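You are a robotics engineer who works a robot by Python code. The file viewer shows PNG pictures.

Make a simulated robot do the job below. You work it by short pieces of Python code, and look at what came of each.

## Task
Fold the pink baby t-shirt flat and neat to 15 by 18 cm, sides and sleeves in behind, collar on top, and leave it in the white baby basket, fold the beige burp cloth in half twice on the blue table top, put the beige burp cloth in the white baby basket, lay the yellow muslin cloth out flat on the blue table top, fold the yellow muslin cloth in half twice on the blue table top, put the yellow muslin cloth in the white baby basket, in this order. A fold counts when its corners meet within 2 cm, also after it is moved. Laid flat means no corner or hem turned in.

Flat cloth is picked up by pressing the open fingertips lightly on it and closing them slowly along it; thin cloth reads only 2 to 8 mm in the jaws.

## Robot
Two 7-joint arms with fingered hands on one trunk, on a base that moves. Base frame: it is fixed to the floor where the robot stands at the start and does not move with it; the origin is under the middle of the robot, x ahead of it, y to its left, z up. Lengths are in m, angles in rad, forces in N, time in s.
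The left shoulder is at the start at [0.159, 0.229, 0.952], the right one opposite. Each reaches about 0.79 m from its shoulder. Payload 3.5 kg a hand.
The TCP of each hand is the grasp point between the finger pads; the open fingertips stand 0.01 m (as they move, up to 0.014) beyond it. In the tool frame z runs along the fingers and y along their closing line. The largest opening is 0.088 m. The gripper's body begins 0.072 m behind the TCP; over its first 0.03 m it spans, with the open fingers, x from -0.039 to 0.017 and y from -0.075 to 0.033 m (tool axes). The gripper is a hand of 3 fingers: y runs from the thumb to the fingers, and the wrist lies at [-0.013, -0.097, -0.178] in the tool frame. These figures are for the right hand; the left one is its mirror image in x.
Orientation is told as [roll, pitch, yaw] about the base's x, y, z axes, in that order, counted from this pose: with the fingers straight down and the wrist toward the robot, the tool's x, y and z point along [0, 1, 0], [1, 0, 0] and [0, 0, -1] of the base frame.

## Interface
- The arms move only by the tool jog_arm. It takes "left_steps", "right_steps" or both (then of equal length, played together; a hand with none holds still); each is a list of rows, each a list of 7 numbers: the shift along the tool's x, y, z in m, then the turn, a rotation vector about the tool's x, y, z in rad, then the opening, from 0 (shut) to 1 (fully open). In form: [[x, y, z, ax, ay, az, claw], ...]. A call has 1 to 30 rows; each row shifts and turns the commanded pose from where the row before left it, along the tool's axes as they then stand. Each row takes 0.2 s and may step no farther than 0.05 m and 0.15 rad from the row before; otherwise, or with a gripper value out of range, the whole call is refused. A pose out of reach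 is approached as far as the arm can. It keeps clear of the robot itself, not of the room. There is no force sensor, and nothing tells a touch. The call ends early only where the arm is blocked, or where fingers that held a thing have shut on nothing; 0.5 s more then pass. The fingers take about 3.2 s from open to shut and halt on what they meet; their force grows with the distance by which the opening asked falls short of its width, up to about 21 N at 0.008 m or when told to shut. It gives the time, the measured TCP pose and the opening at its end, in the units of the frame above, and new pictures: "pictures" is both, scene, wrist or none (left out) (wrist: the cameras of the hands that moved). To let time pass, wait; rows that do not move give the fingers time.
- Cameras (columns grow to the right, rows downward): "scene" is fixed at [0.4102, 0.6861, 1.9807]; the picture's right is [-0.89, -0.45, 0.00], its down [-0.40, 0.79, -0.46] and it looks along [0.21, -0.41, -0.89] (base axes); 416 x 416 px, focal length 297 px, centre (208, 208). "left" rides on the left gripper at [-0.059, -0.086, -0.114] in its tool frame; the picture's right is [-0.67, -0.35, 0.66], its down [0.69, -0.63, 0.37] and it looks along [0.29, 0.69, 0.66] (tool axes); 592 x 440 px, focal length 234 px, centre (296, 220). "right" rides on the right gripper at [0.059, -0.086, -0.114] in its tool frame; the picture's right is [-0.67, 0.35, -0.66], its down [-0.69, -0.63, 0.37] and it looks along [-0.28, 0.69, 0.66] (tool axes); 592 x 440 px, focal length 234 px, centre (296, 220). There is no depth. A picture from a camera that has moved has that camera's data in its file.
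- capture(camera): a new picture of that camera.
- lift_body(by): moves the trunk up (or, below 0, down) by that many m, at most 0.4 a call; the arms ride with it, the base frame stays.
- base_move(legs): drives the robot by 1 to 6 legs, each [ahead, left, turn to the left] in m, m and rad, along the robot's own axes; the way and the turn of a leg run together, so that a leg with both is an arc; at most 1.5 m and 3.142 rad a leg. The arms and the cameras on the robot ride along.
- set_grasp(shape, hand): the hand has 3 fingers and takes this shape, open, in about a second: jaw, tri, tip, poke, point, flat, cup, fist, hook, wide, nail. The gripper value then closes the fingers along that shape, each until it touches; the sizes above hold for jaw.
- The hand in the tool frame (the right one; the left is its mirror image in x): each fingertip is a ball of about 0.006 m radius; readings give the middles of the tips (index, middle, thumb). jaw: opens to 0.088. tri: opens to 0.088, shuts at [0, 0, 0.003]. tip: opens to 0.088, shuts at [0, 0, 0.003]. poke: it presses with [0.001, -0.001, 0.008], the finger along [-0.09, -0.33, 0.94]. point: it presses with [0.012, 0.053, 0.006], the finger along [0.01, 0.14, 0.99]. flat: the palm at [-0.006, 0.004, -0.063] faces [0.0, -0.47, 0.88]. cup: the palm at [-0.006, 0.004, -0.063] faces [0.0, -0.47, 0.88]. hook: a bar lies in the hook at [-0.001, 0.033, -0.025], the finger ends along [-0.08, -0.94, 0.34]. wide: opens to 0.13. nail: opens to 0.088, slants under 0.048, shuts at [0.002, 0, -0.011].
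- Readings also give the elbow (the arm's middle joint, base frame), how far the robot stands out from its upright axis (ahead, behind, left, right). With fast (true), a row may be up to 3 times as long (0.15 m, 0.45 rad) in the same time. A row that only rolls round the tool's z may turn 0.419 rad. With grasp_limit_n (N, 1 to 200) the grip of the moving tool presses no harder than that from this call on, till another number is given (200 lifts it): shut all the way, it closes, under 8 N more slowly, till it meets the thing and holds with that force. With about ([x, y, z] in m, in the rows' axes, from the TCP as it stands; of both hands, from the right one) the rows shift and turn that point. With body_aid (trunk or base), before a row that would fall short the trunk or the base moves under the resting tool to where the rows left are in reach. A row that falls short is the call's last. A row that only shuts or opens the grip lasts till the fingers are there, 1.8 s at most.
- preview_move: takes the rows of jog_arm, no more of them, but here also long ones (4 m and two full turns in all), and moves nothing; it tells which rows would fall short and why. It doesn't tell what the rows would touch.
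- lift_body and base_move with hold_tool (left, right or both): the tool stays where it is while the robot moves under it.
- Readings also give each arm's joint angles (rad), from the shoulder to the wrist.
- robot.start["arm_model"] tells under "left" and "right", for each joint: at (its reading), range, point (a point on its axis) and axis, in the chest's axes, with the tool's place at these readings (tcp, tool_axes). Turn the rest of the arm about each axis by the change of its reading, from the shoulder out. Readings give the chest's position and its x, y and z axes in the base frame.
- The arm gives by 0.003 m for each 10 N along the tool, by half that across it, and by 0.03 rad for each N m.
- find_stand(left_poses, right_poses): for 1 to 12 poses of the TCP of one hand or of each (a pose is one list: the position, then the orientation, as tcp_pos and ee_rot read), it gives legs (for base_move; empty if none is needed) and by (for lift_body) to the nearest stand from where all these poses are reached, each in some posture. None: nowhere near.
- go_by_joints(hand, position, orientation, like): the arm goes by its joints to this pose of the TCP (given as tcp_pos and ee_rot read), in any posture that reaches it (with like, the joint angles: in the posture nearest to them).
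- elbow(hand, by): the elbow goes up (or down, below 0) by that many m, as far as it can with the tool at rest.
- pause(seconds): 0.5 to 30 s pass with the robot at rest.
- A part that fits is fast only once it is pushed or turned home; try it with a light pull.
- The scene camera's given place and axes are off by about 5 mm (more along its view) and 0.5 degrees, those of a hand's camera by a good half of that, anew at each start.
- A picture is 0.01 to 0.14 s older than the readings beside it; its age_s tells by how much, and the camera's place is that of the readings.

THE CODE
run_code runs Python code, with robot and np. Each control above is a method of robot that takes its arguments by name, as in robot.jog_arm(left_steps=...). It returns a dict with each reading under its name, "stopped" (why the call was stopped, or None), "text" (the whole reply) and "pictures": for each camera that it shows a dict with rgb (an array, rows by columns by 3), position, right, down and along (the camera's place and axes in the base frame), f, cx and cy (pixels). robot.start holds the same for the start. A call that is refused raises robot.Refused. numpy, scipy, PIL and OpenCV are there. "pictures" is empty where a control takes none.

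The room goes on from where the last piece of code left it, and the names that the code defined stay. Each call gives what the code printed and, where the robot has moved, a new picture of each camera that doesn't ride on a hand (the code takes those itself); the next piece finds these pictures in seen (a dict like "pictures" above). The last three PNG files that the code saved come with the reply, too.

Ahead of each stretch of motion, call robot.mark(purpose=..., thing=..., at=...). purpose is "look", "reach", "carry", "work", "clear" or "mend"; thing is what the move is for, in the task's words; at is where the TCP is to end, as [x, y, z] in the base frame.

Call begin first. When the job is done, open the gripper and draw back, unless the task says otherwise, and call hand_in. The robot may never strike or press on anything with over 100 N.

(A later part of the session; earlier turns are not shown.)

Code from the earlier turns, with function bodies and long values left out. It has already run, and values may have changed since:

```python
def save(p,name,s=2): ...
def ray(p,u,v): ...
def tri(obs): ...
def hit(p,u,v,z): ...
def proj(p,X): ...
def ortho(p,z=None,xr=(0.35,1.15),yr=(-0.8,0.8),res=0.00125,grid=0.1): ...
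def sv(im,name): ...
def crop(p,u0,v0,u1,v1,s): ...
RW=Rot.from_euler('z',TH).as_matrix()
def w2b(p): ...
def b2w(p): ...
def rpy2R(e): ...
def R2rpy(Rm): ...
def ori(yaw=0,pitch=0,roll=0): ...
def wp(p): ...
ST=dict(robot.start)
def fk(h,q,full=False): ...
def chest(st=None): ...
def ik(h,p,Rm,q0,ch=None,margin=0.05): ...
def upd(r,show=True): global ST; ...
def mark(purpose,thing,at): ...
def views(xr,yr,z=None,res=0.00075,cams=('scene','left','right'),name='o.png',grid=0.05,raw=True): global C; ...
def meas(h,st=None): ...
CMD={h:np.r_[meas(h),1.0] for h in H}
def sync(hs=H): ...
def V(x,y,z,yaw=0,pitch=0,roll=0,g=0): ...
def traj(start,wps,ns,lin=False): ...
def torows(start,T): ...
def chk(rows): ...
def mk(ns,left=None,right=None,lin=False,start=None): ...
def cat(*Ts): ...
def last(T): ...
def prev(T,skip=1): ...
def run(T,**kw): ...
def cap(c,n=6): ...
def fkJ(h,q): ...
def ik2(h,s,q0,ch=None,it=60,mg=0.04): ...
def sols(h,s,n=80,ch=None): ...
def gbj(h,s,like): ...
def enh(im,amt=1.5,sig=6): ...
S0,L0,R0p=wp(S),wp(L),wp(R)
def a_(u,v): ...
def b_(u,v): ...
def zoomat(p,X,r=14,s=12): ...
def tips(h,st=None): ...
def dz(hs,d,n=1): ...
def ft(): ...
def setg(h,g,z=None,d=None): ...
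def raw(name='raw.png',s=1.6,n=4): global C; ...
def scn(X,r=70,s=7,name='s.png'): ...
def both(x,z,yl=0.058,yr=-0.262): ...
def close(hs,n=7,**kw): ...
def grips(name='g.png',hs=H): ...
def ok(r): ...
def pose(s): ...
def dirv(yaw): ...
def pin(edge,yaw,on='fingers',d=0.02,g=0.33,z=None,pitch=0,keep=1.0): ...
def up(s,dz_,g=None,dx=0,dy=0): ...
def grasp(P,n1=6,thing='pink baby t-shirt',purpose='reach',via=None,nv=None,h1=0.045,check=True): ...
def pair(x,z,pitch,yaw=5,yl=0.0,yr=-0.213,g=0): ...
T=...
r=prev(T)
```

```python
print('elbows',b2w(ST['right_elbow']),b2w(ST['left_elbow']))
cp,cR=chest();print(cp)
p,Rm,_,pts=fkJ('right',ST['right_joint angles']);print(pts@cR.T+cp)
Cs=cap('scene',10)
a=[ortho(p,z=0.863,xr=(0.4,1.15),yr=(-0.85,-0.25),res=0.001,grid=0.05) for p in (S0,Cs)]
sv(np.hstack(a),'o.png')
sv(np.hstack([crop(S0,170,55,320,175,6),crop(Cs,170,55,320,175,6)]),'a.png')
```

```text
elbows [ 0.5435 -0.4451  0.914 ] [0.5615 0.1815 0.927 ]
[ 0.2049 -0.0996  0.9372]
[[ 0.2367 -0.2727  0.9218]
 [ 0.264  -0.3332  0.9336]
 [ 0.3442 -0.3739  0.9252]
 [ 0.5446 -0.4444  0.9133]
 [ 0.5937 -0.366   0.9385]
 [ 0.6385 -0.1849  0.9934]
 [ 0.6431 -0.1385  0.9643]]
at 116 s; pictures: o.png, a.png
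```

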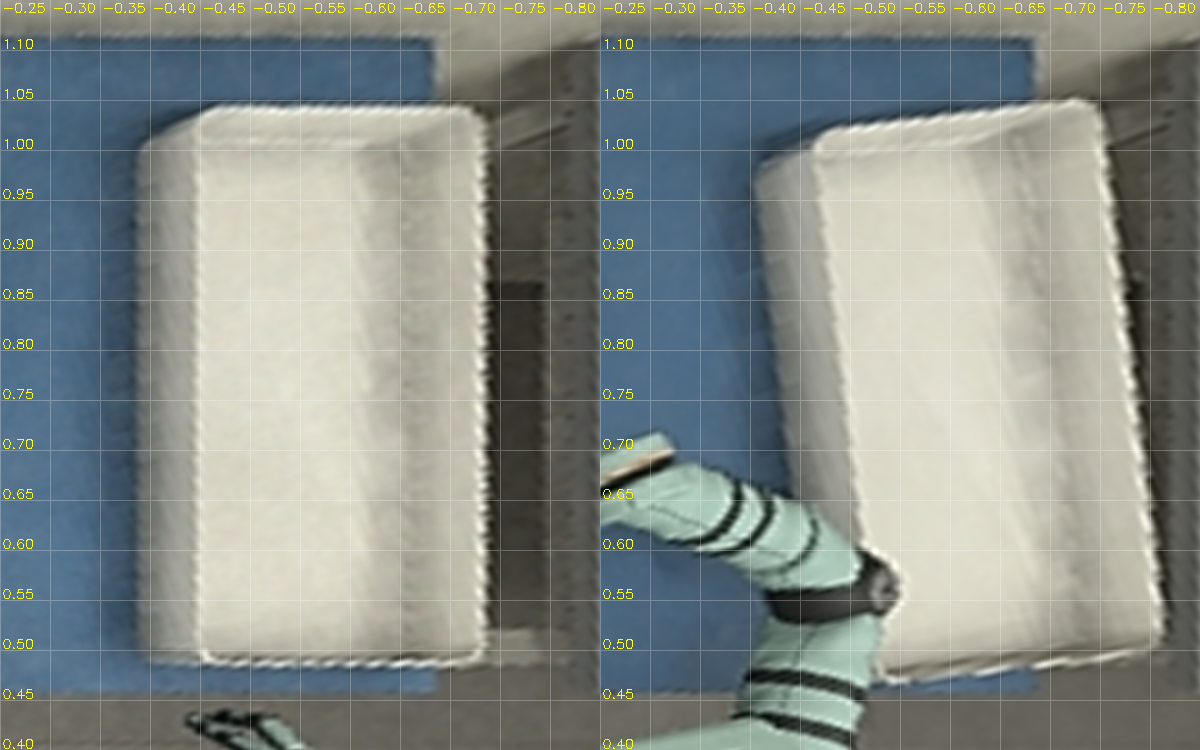

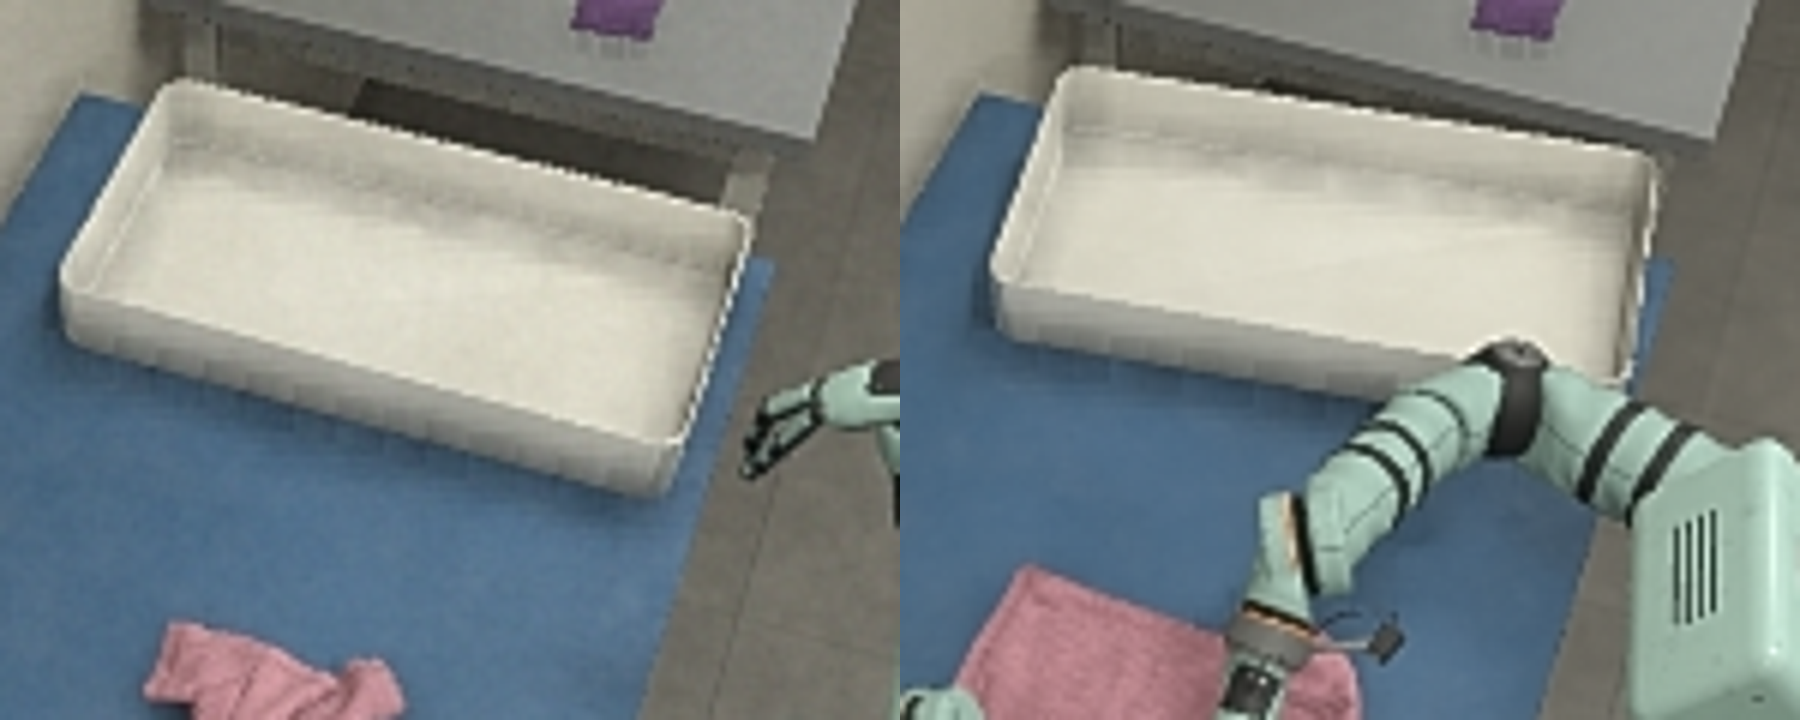

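```python
CMD['left'][6]=0.2
def upd(r,show=True):
    global ST
    ST=dict(r)
    if show:
        print('t=%.1f'%r['clock'],'stopped:',r['stopped'])
        for h in ('left','right'):
            Rm=RW.T@rpy2R(r[h+'_ee_rot'])
            print(' ',h,b2w(r[h+'_tcp_pos']),np.degrees(R2rpy(Rm)).round(1),'w',r[h+'_grip_width'],'elb',b2w(r[h+'_elbow']).round(3),'q',r[h+'_joint angles'])
    return r
mark('mend','white baby basket',CMD['right'][:3])
upd(robot.elbow(hand='right',by=0.07))
T=mk([2,3],left=[V(0.868,-0.004,0.845,-52,0,0,0.3),V(0.84,0.02,0.88,-58,0,0,0.3)])
mark('reach','pink baby t-shirt',T['left'][-1,:3]);run(T)
mark('mend','white baby basket',CMD['right'][:3])
r=upd(robot.lift_body(by=0.09,hold_tool='both'));print(chest()[0],r['chest axes'],r['stands out'],r['trunk travel left (down, up)'])
views((0.5,0.95),(-0.3,0.13),z=0.81,res=0.00075)
```

```text
t=117.2 stopped: None
  left [ 0.8717 -0.0084  0.8284] [  0.2  -0.1 -51.9] w 0.017 elb [0.56  0.181 0.929] q [1.845, 0.635, -0.703, 0.831, 1.831, -1.557, 0.049]
  right [ 0.6459 -0.0309  0.8573] [ -0.3 -21.   85. ] w 0.0038 elb [ 0.535 -0.454  0.988] q [2.014, 0.962, -1.304, 1.819, 2.162, -0.675, -0.147]
t=118.7 stopped: None
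  left [0.84   0.02   0.8795] [  0.    0.  -57.8] w 0.0248 elb [0.554 0.215 0.944] q [1.854, 0.757, -0.649, 0.983, 2.0, -1.747, 0.101]
  right [ 0.6458 -0.0309  0.8571] [ -0.3 -21.   85. ] w 0.0038 elb [ 0.535 -0.454  0.987] q [2.012, 0.962, -1.302, 1.819, 2.162, -0.679, -0.145]
   err left [-0.  -0.  -0.5  0.2  0.   0. ]
t=120.8 stopped: None
  left [0.8424 0.0195 0.8783] [ -0.3   0.2 -57.9] w 0.0248 elb [0.515 0.157 1.034] q [1.669, 0.494, -0.677, 0.492, 1.883, -1.485, -0.361]
  right [ 0.6459 -0.0305  0.8558] [ -0.  -21.   84.9] w 0.0038 elb [ 0.499 -0.433  1.024] q [1.607, 0.759, -1.309, 1.574, 2.194, -0.632, -0.501]
[ 0.1565 -0.1005  1.048 ] [[0.9547, 0.1181, -0.2733], [-0.1228, 0.9924, -0.0001], [0.2712, 0.0336, 0.9619]] [0.78, 0.26, 0.33, 0.4] [-0.133, 0.321]
at 121 s; pictures: scene, o.png, raw.png
```

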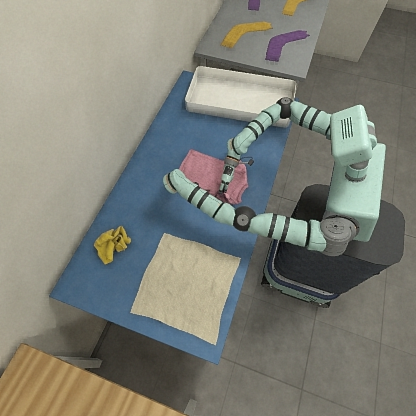

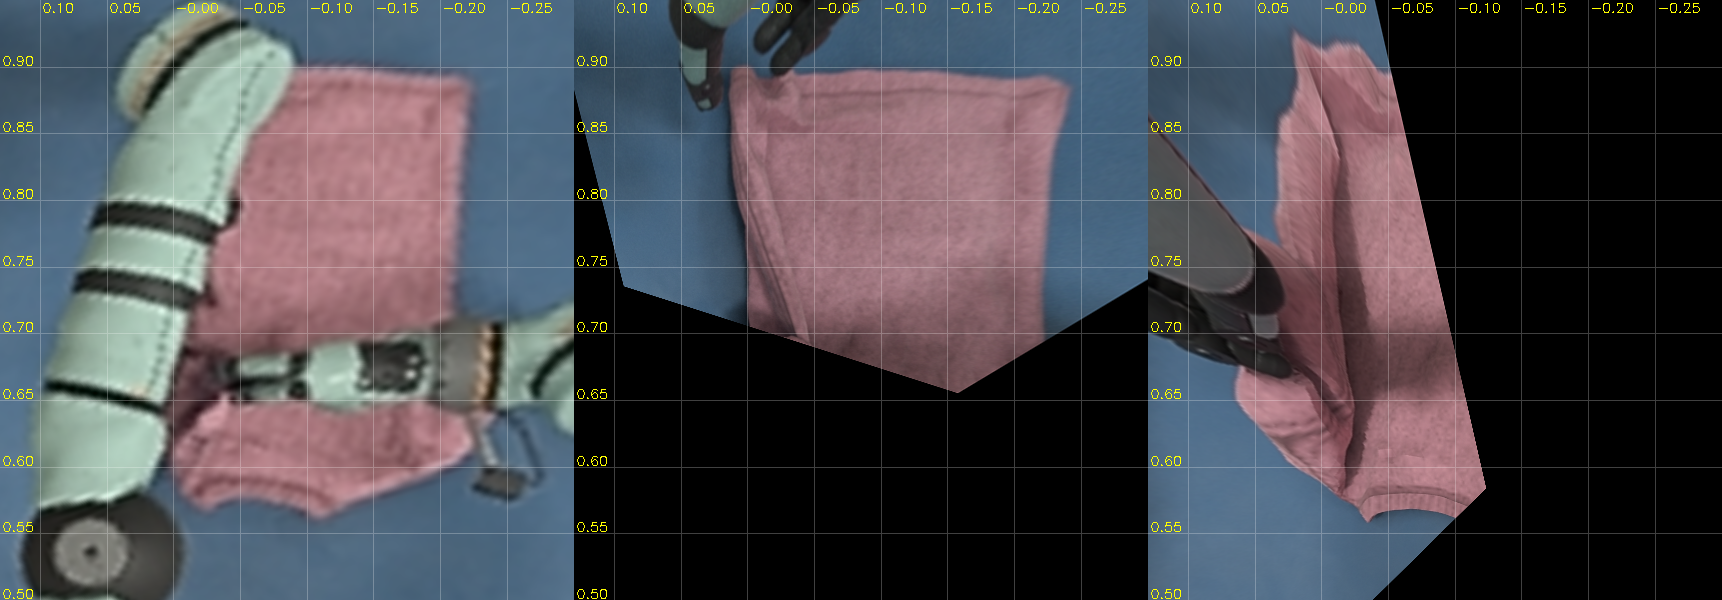

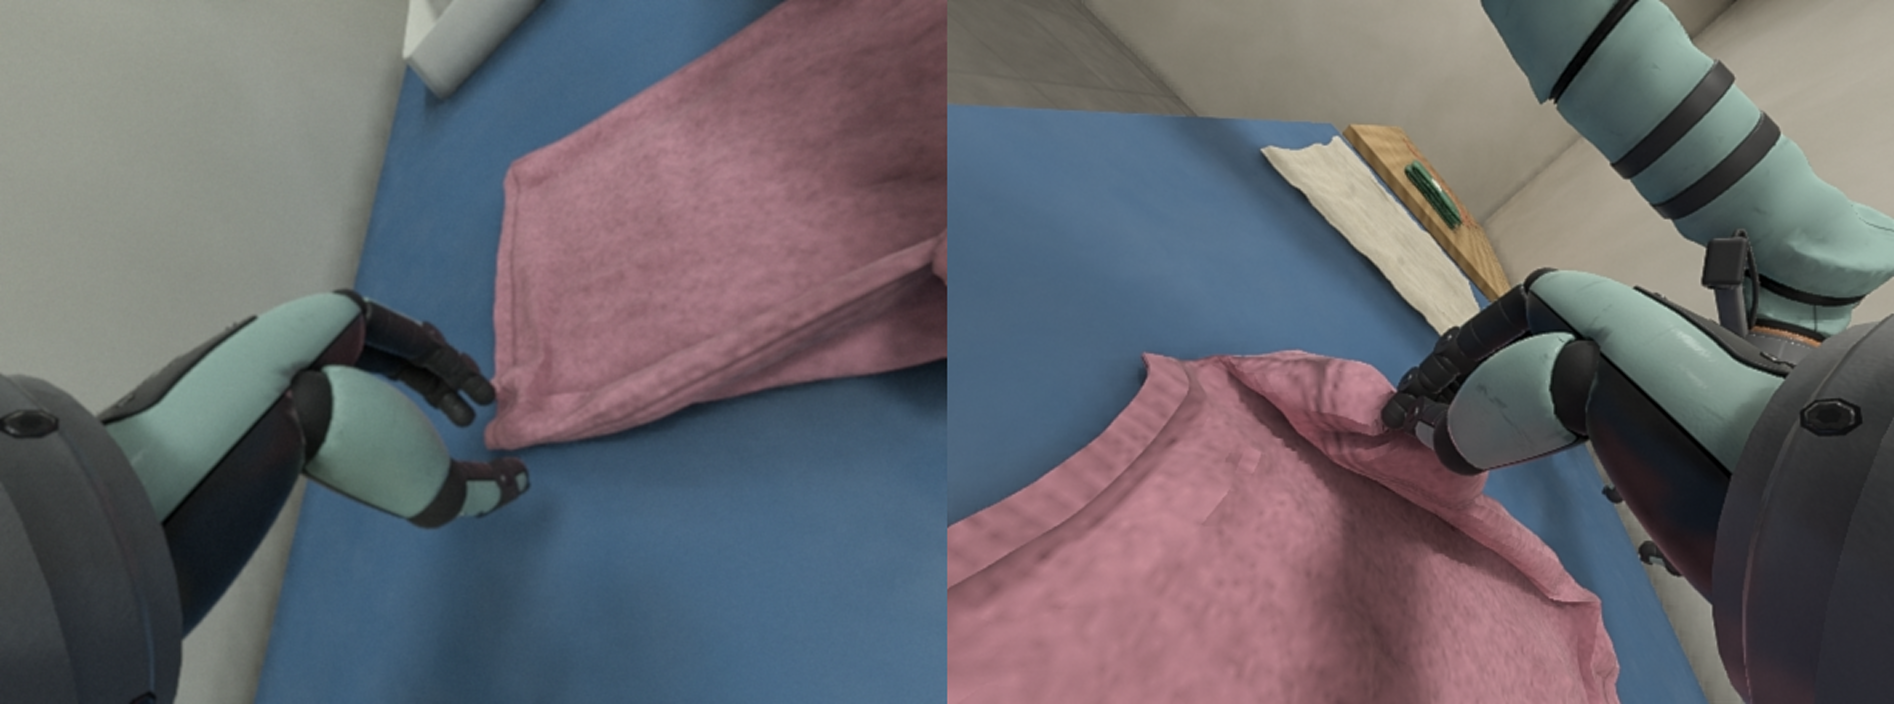

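```python
mark('reach','pink baby t-shirt',CMD['left'][:3])
r=upd(robot.base_move(legs=[[0.07,0,0]],hold_tool='both'));print(chest()[0],r['robot x, y, heading'])
sync()
Cl,Cr=cap('left',12),cap('right',8)
sv(np.hstack([enh(crop(Cl,270,170,510,320,5),1.5,10),enh(crop(Cr,320,290,470,440,5),1.0,10)]),'a.png')
print(tri([(Cl,488/1.6,447/1.6),(Cr,(1597-947)/1.6,603/1.6)]))
```

```text
t=122.9 stopped: None
  left [0.8389 0.0206 0.88  ] [ -0.1   0.1 -57.8] w 0.0248 elb [0.555 0.252 0.99 ] q [1.424, 0.756, -0.702, 1.232, 1.862, -1.494, 0.056]
  right [ 0.6449 -0.0309  0.8576] [ -0.1 -21.   85. ] w 0.0038 elb [ 0.561 -0.454  1.06 ] q [1.714, 0.869, -1.489, 1.894, 1.859, -0.384, -0.171]
[ 0.2249 -0.1002  1.0481] [0.1831, -0.0758, 0.125]
(array([0.8959, 0.0097, 0.8155]), [0.0045, 0.0045])
at 123 s; pictures: scene, a.png
```

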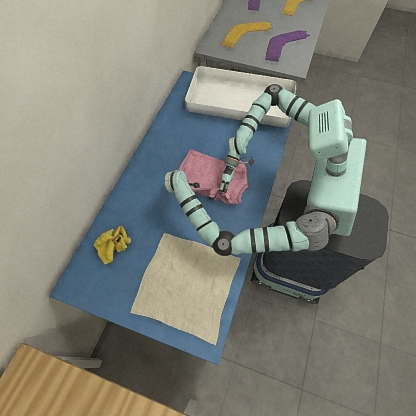

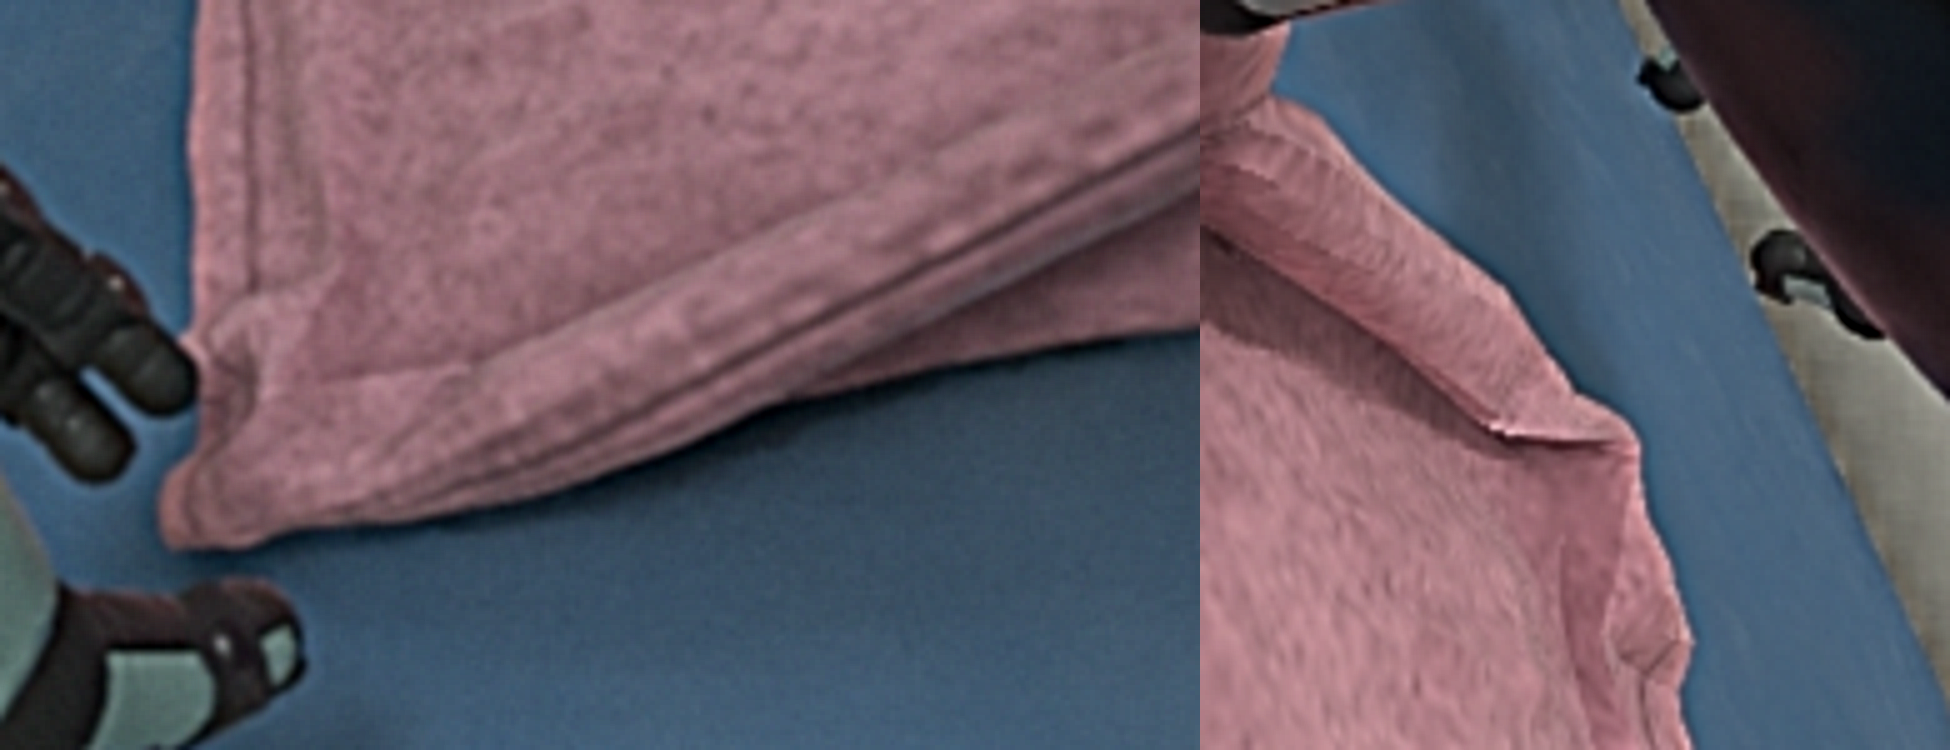

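```python
grasp({'left':pin((0.862,0.011),-72,d=0.019,g=0.35,z=0.8095,keep=0.5)},n1=4,h1=0.04)
```

```text
left n 18 max step (np.float64(0.013), np.float64(0.085))
every row is in reach
left fingertips at the last pose, as now bent (base frame): [[0.861, 0.092, 0.806], [0.874, 0.098, 0.805], [0.85, 0.129, 0.806]]
t=125.1 stopped: None
  left [0.8621 0.0125 0.8111] [ -0.1  -0.2 -72. ] w 0.0294 elb [0.567 0.197 0.971] q [1.433, 0.555, -0.651, 0.815, 1.932, -1.522, -0.461]
  right [ 0.6448 -0.031   0.8575] [ -0.1 -21.   85. ] w 0.0038 elb [ 0.562 -0.453  1.059] q [1.71, 0.869, -1.487, 1.89, 1.862, -0.386, -0.175]
   err left [ 0.8 -0.8  1.6 -0.  -0.2 -0.1]
t=127.4 stopped: None
  left [0.8642 0.005  0.8116] [ -0.1  -0.1 -72. ] w 0.0 elb [0.57  0.19  0.973] q [1.45, 0.534, -0.653, 0.787, 1.923, -1.517, -0.464]
  right [ 0.645  -0.0311  0.8575] [ -0.1 -21.   85. ] w 0.0038 elb [ 0.562 -0.453  1.059] q [1.712, 0.869, -1.485, 1.89, 1.862, -0.386, -0.175]
   err left [ 0.6 -1.   2.1 -0.  -0.1 -0.1]
   left [-0.0055  0.004   0.004   0.0089  0.0028  0.004   0.0002 -0.0082  0.0033] tipz [0.8076 0.8076 0.8083]
   right [ 0.0037 -0.0008  0.0001 -0.0091  0.0101  0.0028 -0.0017  0.0037 -0.0017] tipz [0.8571 0.8585 0.8604]
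at 128 s; pictures: scene, g.png
```

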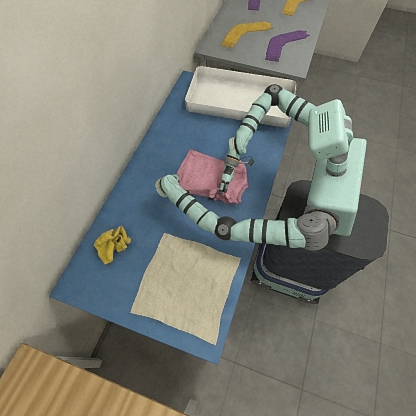

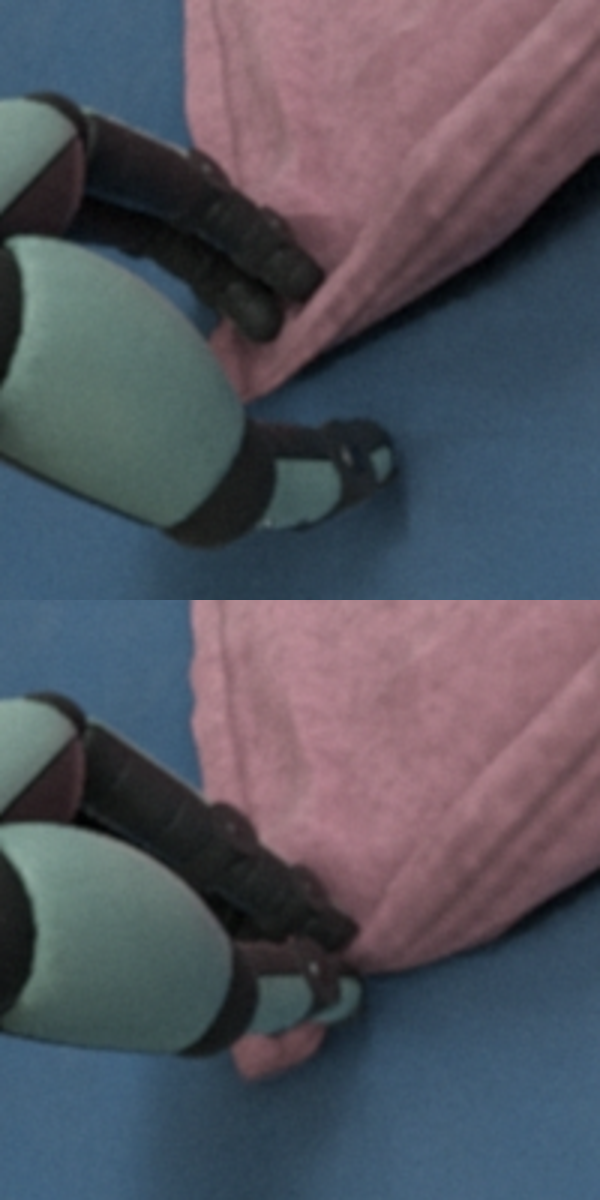

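```python
T=mk([3],left=[V(0.863,-0.002,0.832,-72)])
mark('work','pink baby t-shirt',T['left'][-1,:3]);run(T);ft();views((0.5,0.95),(-0.3,0.13),z=0.81,res=0.00075)
```

```text
t=128.9 stopped: None
  left [ 0.8638 -0.0029  0.8315] [ -0.2   0.1 -72.1] w 0.0 elb [0.571 0.188 0.982] q [1.478, 0.539, -0.656, 0.815, 1.934, -1.548, -0.405]
  right [ 0.6454 -0.031   0.8575] [ -0.1 -21.   85. ] w 0.0038 elb [ 0.561 -0.454  1.06 ] q [1.714, 0.869, -1.487, 1.892, 1.861, -0.386, -0.173]
   err left [ 0.8 -0.9 -0.5 -0.1  0.1 -0.2]
   left [-0.0058  0.0026  0.0032  0.0092  0.0018  0.0032  0.0009 -0.0054  0.003 ] tipz [0.8283 0.8283 0.8285]
   right [ 0.0037 -0.0008  0.0001 -0.0091  0.0101  0.0028 -0.0017  0.0037 -0.0017] tipz [0.8571 0.8585 0.8604]
at 129 s; pictures: scene, o.png, raw.png
```

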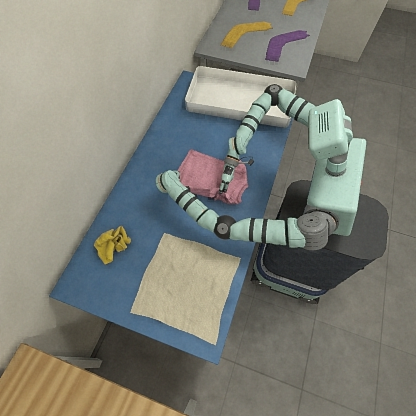

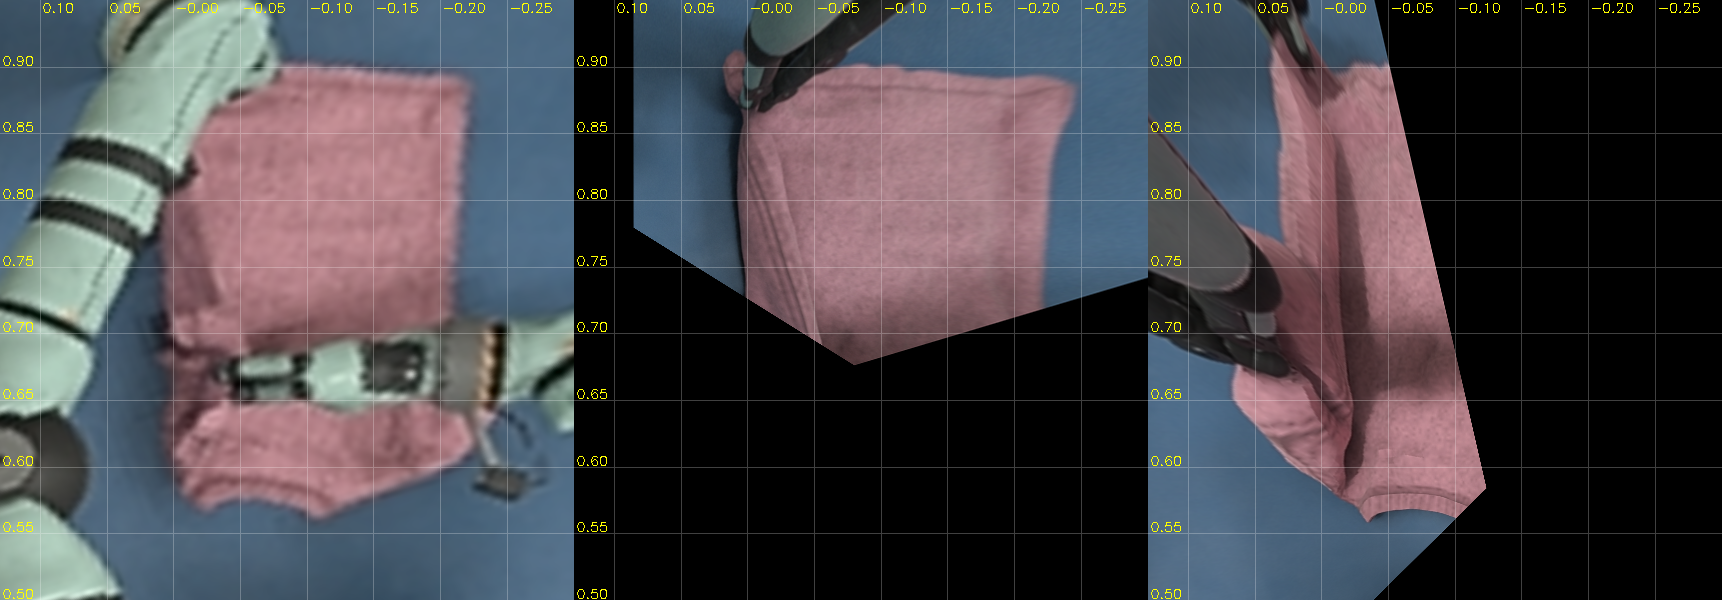

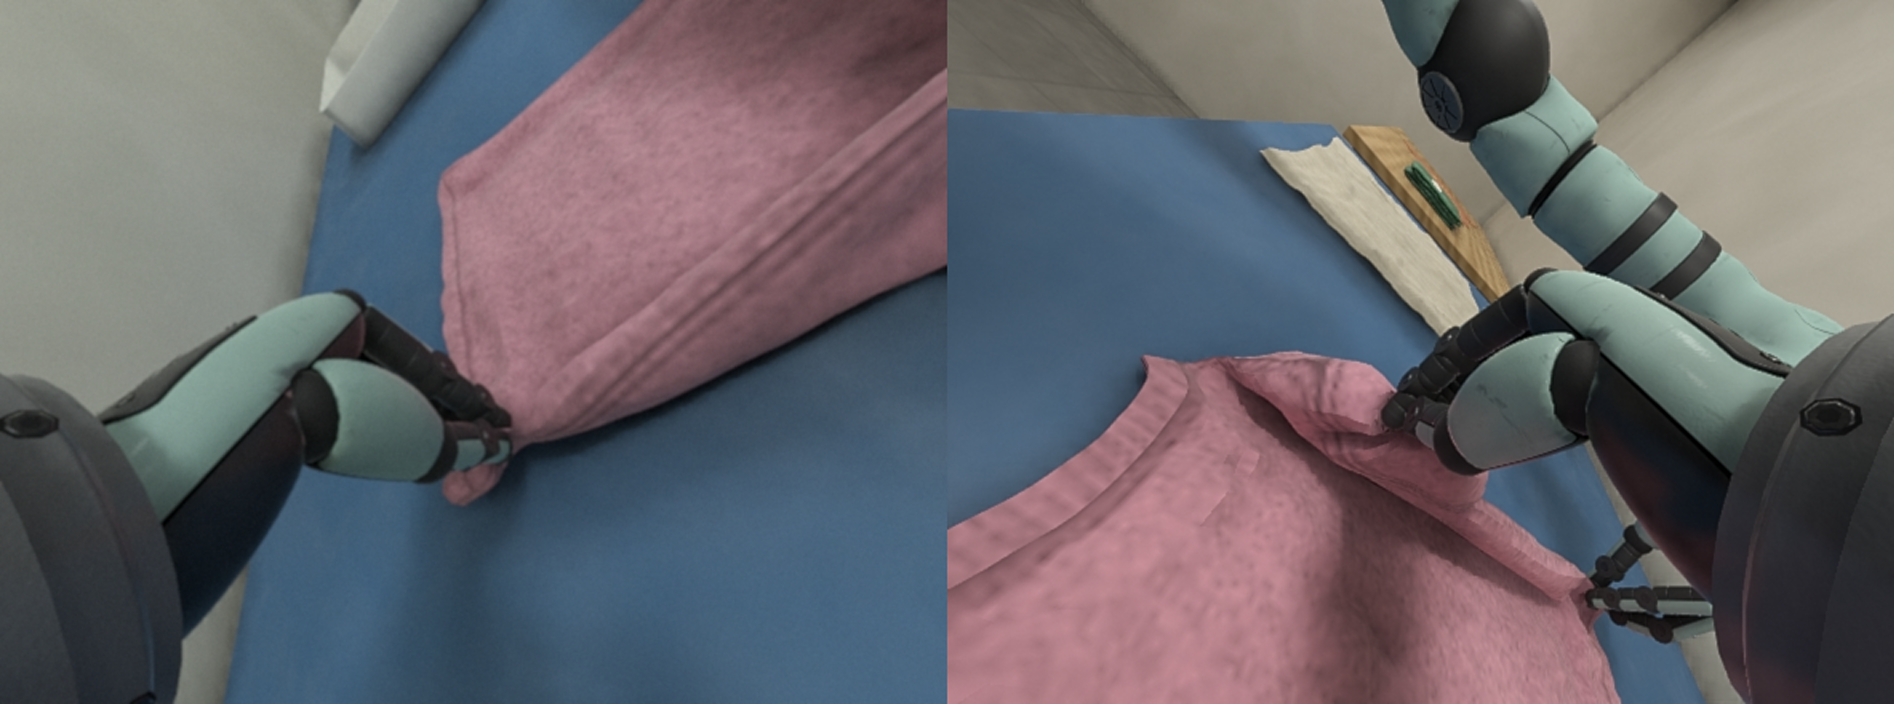

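```python
T=mk([4],left=[V(0.861,-0.035,0.843,-72)],right=[V(0.644,-0.042,0.85,85,-24)])
mark('work','pink baby t-shirt',T['left'][-1,:3]);run(T);ft();views((0.5,0.95),(-0.3,0.13),z=0.81,res=0.00075)
```

```text
t=131.1 stopped: None
  left [ 0.862  -0.036   0.8424] [ -0.2   0.1 -72.1] w 0.0 elb [0.576 0.17  0.988] q [1.52, 0.487, -0.672, 0.805, 1.906, -1.534, -0.354]
  right [ 0.6437 -0.0408  0.8501] [  0.2 -23.9  85. ] w 0.0038 elb [ 0.554 -0.469  1.04 ] q [1.621, 0.901, -1.435, 1.911, 1.89, -0.365, -0.278]
   err left [ 1.  -1.  -0.6 -0.1  0.1 -0.2]
   err right [-0.3  1.2  0.1 -0.   0.1  0.2]
   left [-0.0058  0.0026  0.0032  0.0092  0.0018  0.0032  0.0009 -0.0038  0.0032] tipz [0.8392 0.8392 0.8392]
   right [ 0.0037 -0.0008  0.0001 -0.0091  0.0101  0.0028 -0.0017  0.0037 -0.0017] tipz [0.8497 0.8516 0.8531]
at 131 s; pictures: scene, o.png, raw.png
```

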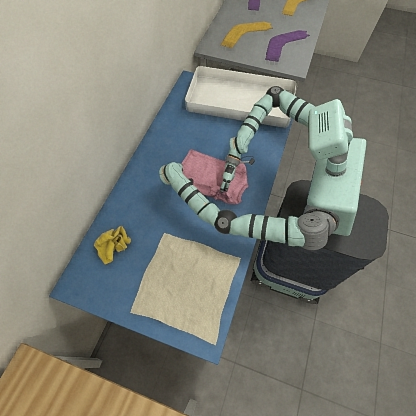

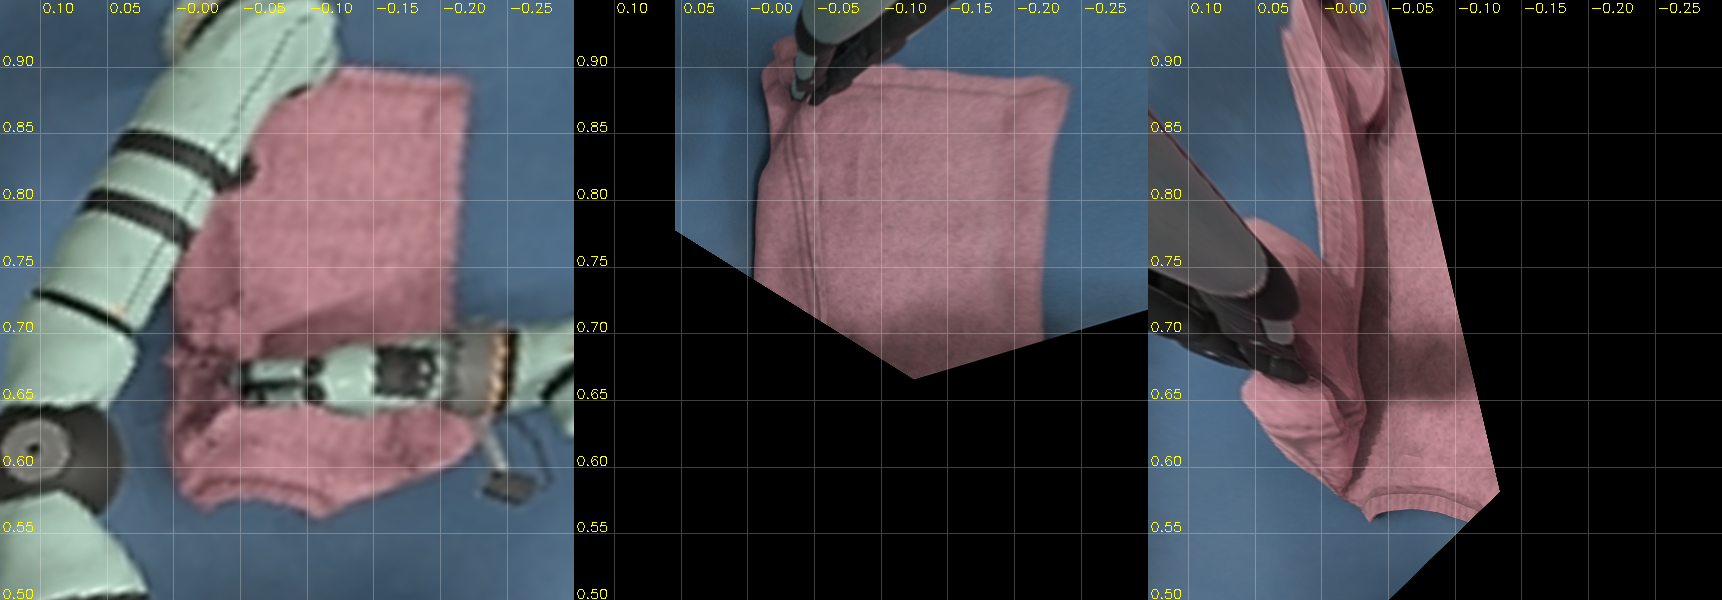

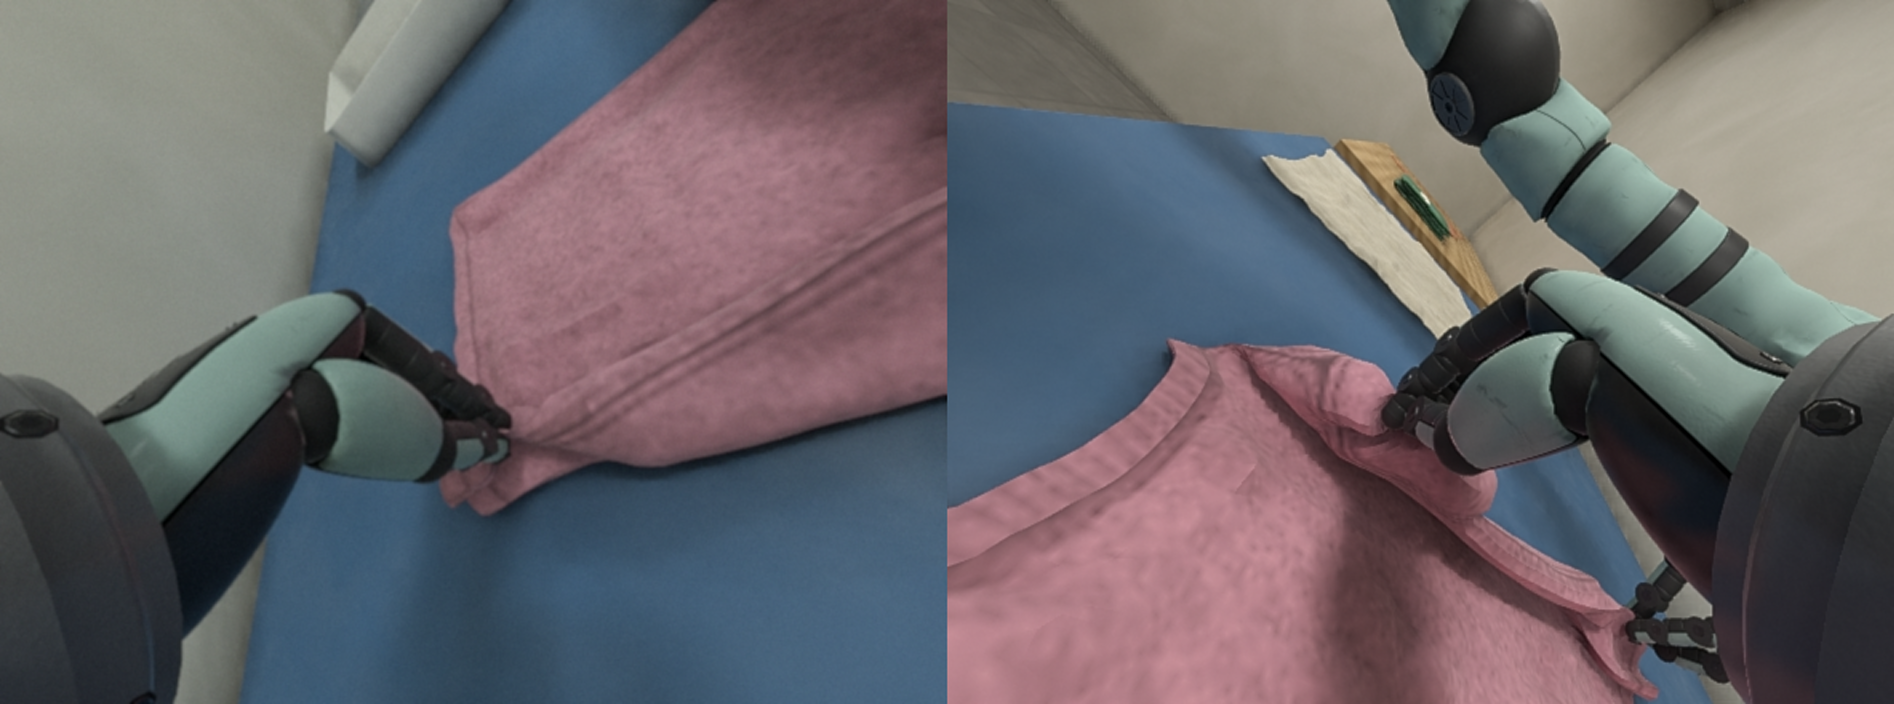

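```python
T=mk([4,3],left=[V(0.859,-0.066,0.838,-72),V(0.858,-0.082,0.824,-72)],right=[V(0.643,-0.058,0.844,85,-27),V(0.642,-0.068,0.832,85,-30)])
mark('work','pink baby t-shirt',T['left'][-1,:3])
if ok(prev(T)):
    run(T);ft();views((0.5,0.95),(-0.3,0.13),z=0.81,res=0.00075)
```

```text
left n 7 max step (np.float64(0.01), np.float64(0.0))
right n 7 max step (np.float64(0.007), np.float64(0.022))
every row is in reach
left fingertips at the last pose, as now bent (base frame): [[0.86, 0.019, 0.819], [0.872, 0.025, 0.82], [0.862, 0.027, 0.82]]
right fingertips at the last pose, as now bent (base frame): [[0.641, 0.011, 0.832], [0.654, 0.023, 0.834], [0.647, 0.015, 0.836]]
t=133.1 stopped: None
  left [ 0.8592 -0.0832  0.8233] [ -0.2   0.1 -72.1] w 0.0 elb [0.578 0.135 0.984] q [1.543, 0.377, -0.696, 0.724, 1.836, -1.454, -0.368]
  right [ 0.6413 -0.0673  0.832 ] [  0.1 -30.   85. ] w 0.0038 elb [ 0.526 -0.502  0.986] q [1.365, 0.951, -1.255, 1.934, 2.025, -0.386, -0.572]
   err left [ 1.2 -1.2 -0.7 -0.1  0.1 -0.2]
   err right [-0.7  0.7  0.   0.  -0.   0.1]
   left [-0.0058  0.0026  0.0032  0.0092  0.0018  0.0032  0.0009 -0.0038  0.0032] tipz [0.8201 0.8201 0.8201]
   right [ 0.0037 -0.0008  0.0001 -0.0091  0.0101  0.0028 -0.0017  0.0037 -0.0017] tipz [0.8315 0.8346 0.8353]
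at 133 s; pictures: scene, o.png, raw.png
```

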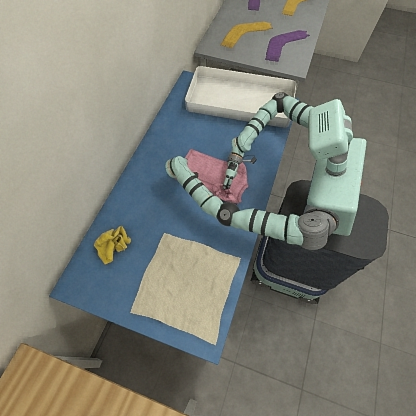

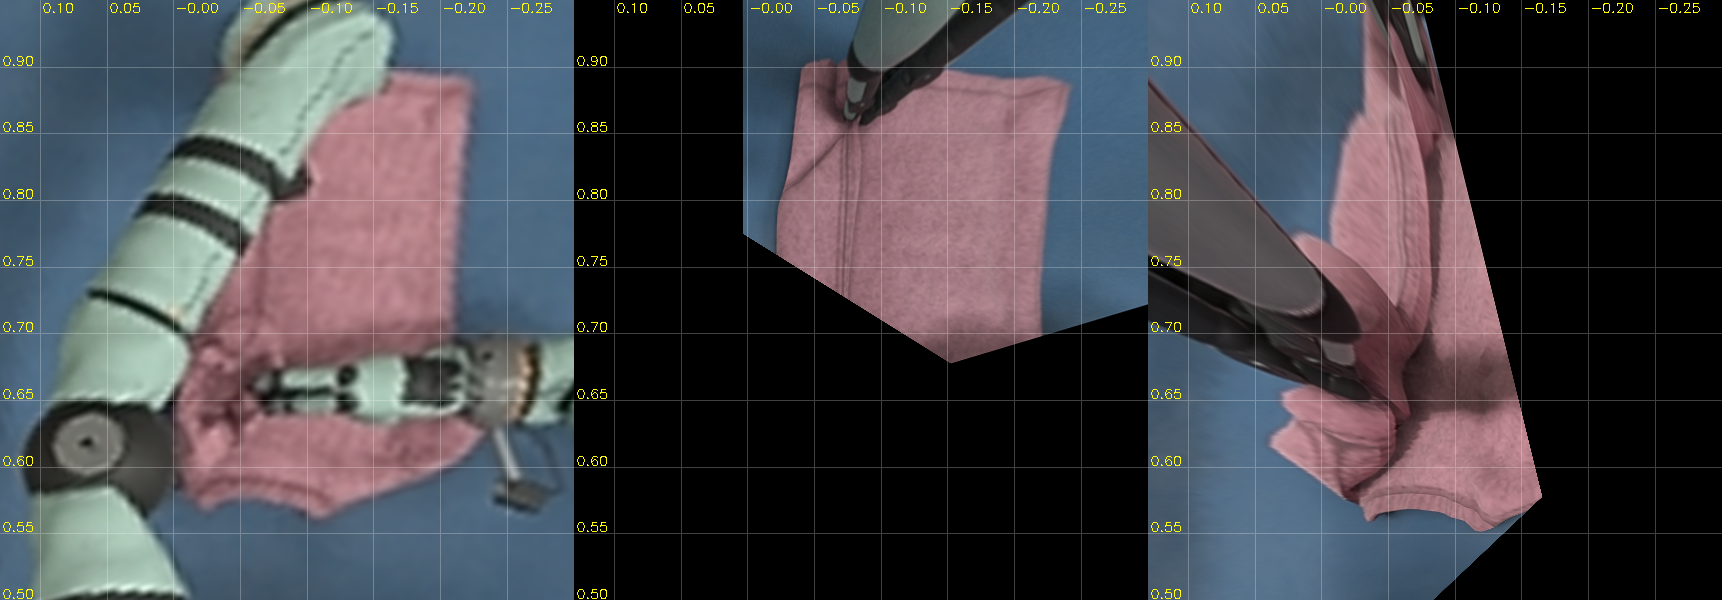

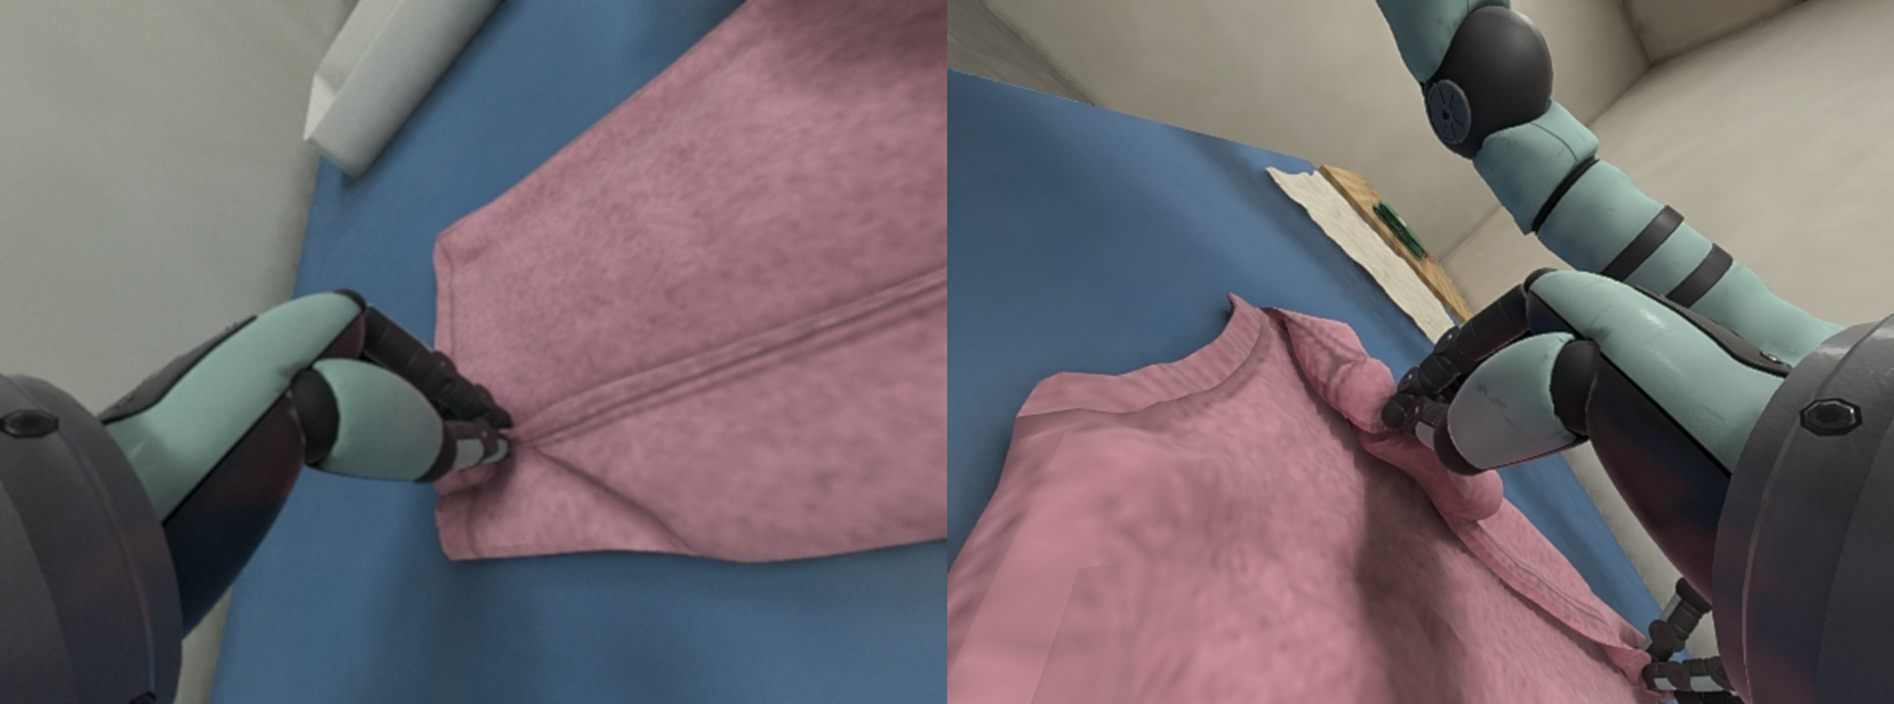

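```python
T=mk([5,3,7],left=[V(0.859,-0.092,0.821,-72,0,0,0.25),V(0.855,-0.098,0.86,-72,0,0,0.33),V(0.72,-0.02,0.97,-70,0,0,0.35)],
 right=[V(0.642,-0.079,0.832,85,-25,0,0.27),V(0.644,-0.092,0.875,85,-12,0,0.33),V(0.76,-0.25,0.95,65,0,0,0.35)])
mark('reach','pink baby t-shirt',T['right'][-1,:3])
if ok(prev(T)):
    run(T);views((0.52,0.95),(-0.3,0.08),z=0.81,res=0.00062)
```

```text
left n 15 max step (np.float64(0.038), np.float64(0.007))
right n 15 max step (np.float64(0.042), np.float64(0.092))
every row is in reach
left fingertips at the last pose, as now bent (base frame): [[0.715, 0.063, 0.965], [0.727, 0.07, 0.966], [0.717, 0.072, 0.966]]
right fingertips at the last pose, as now bent (base frame): [[0.78, -0.154, 0.95], [0.796, -0.147, 0.947], [0.788, -0.151, 0.952]]
t=137.2 stopped: None
  left [ 0.7218 -0.021   0.9698] [ -0.1   0.  -70.1] w 0.0302 elb [0.543 0.285 1.029] q [1.492, 0.915, -0.689, 1.705, 2.108, -1.649, 0.339]
  right [ 0.759  -0.2493  0.9502] [ 0.  -0.3 65. ] w 0.0277 elb [ 0.503 -0.527  1.135] q [1.899, 1.23, -1.456, 1.62, 2.375, -1.084, -0.143]
   err left [ 1.8 -1.  -0.2 -0.1  0.  -0.1]
   err right [-1.   0.7  0.2  0.  -0.3  0. ]
at 137 s; pictures: scene, o.png, raw.png
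```

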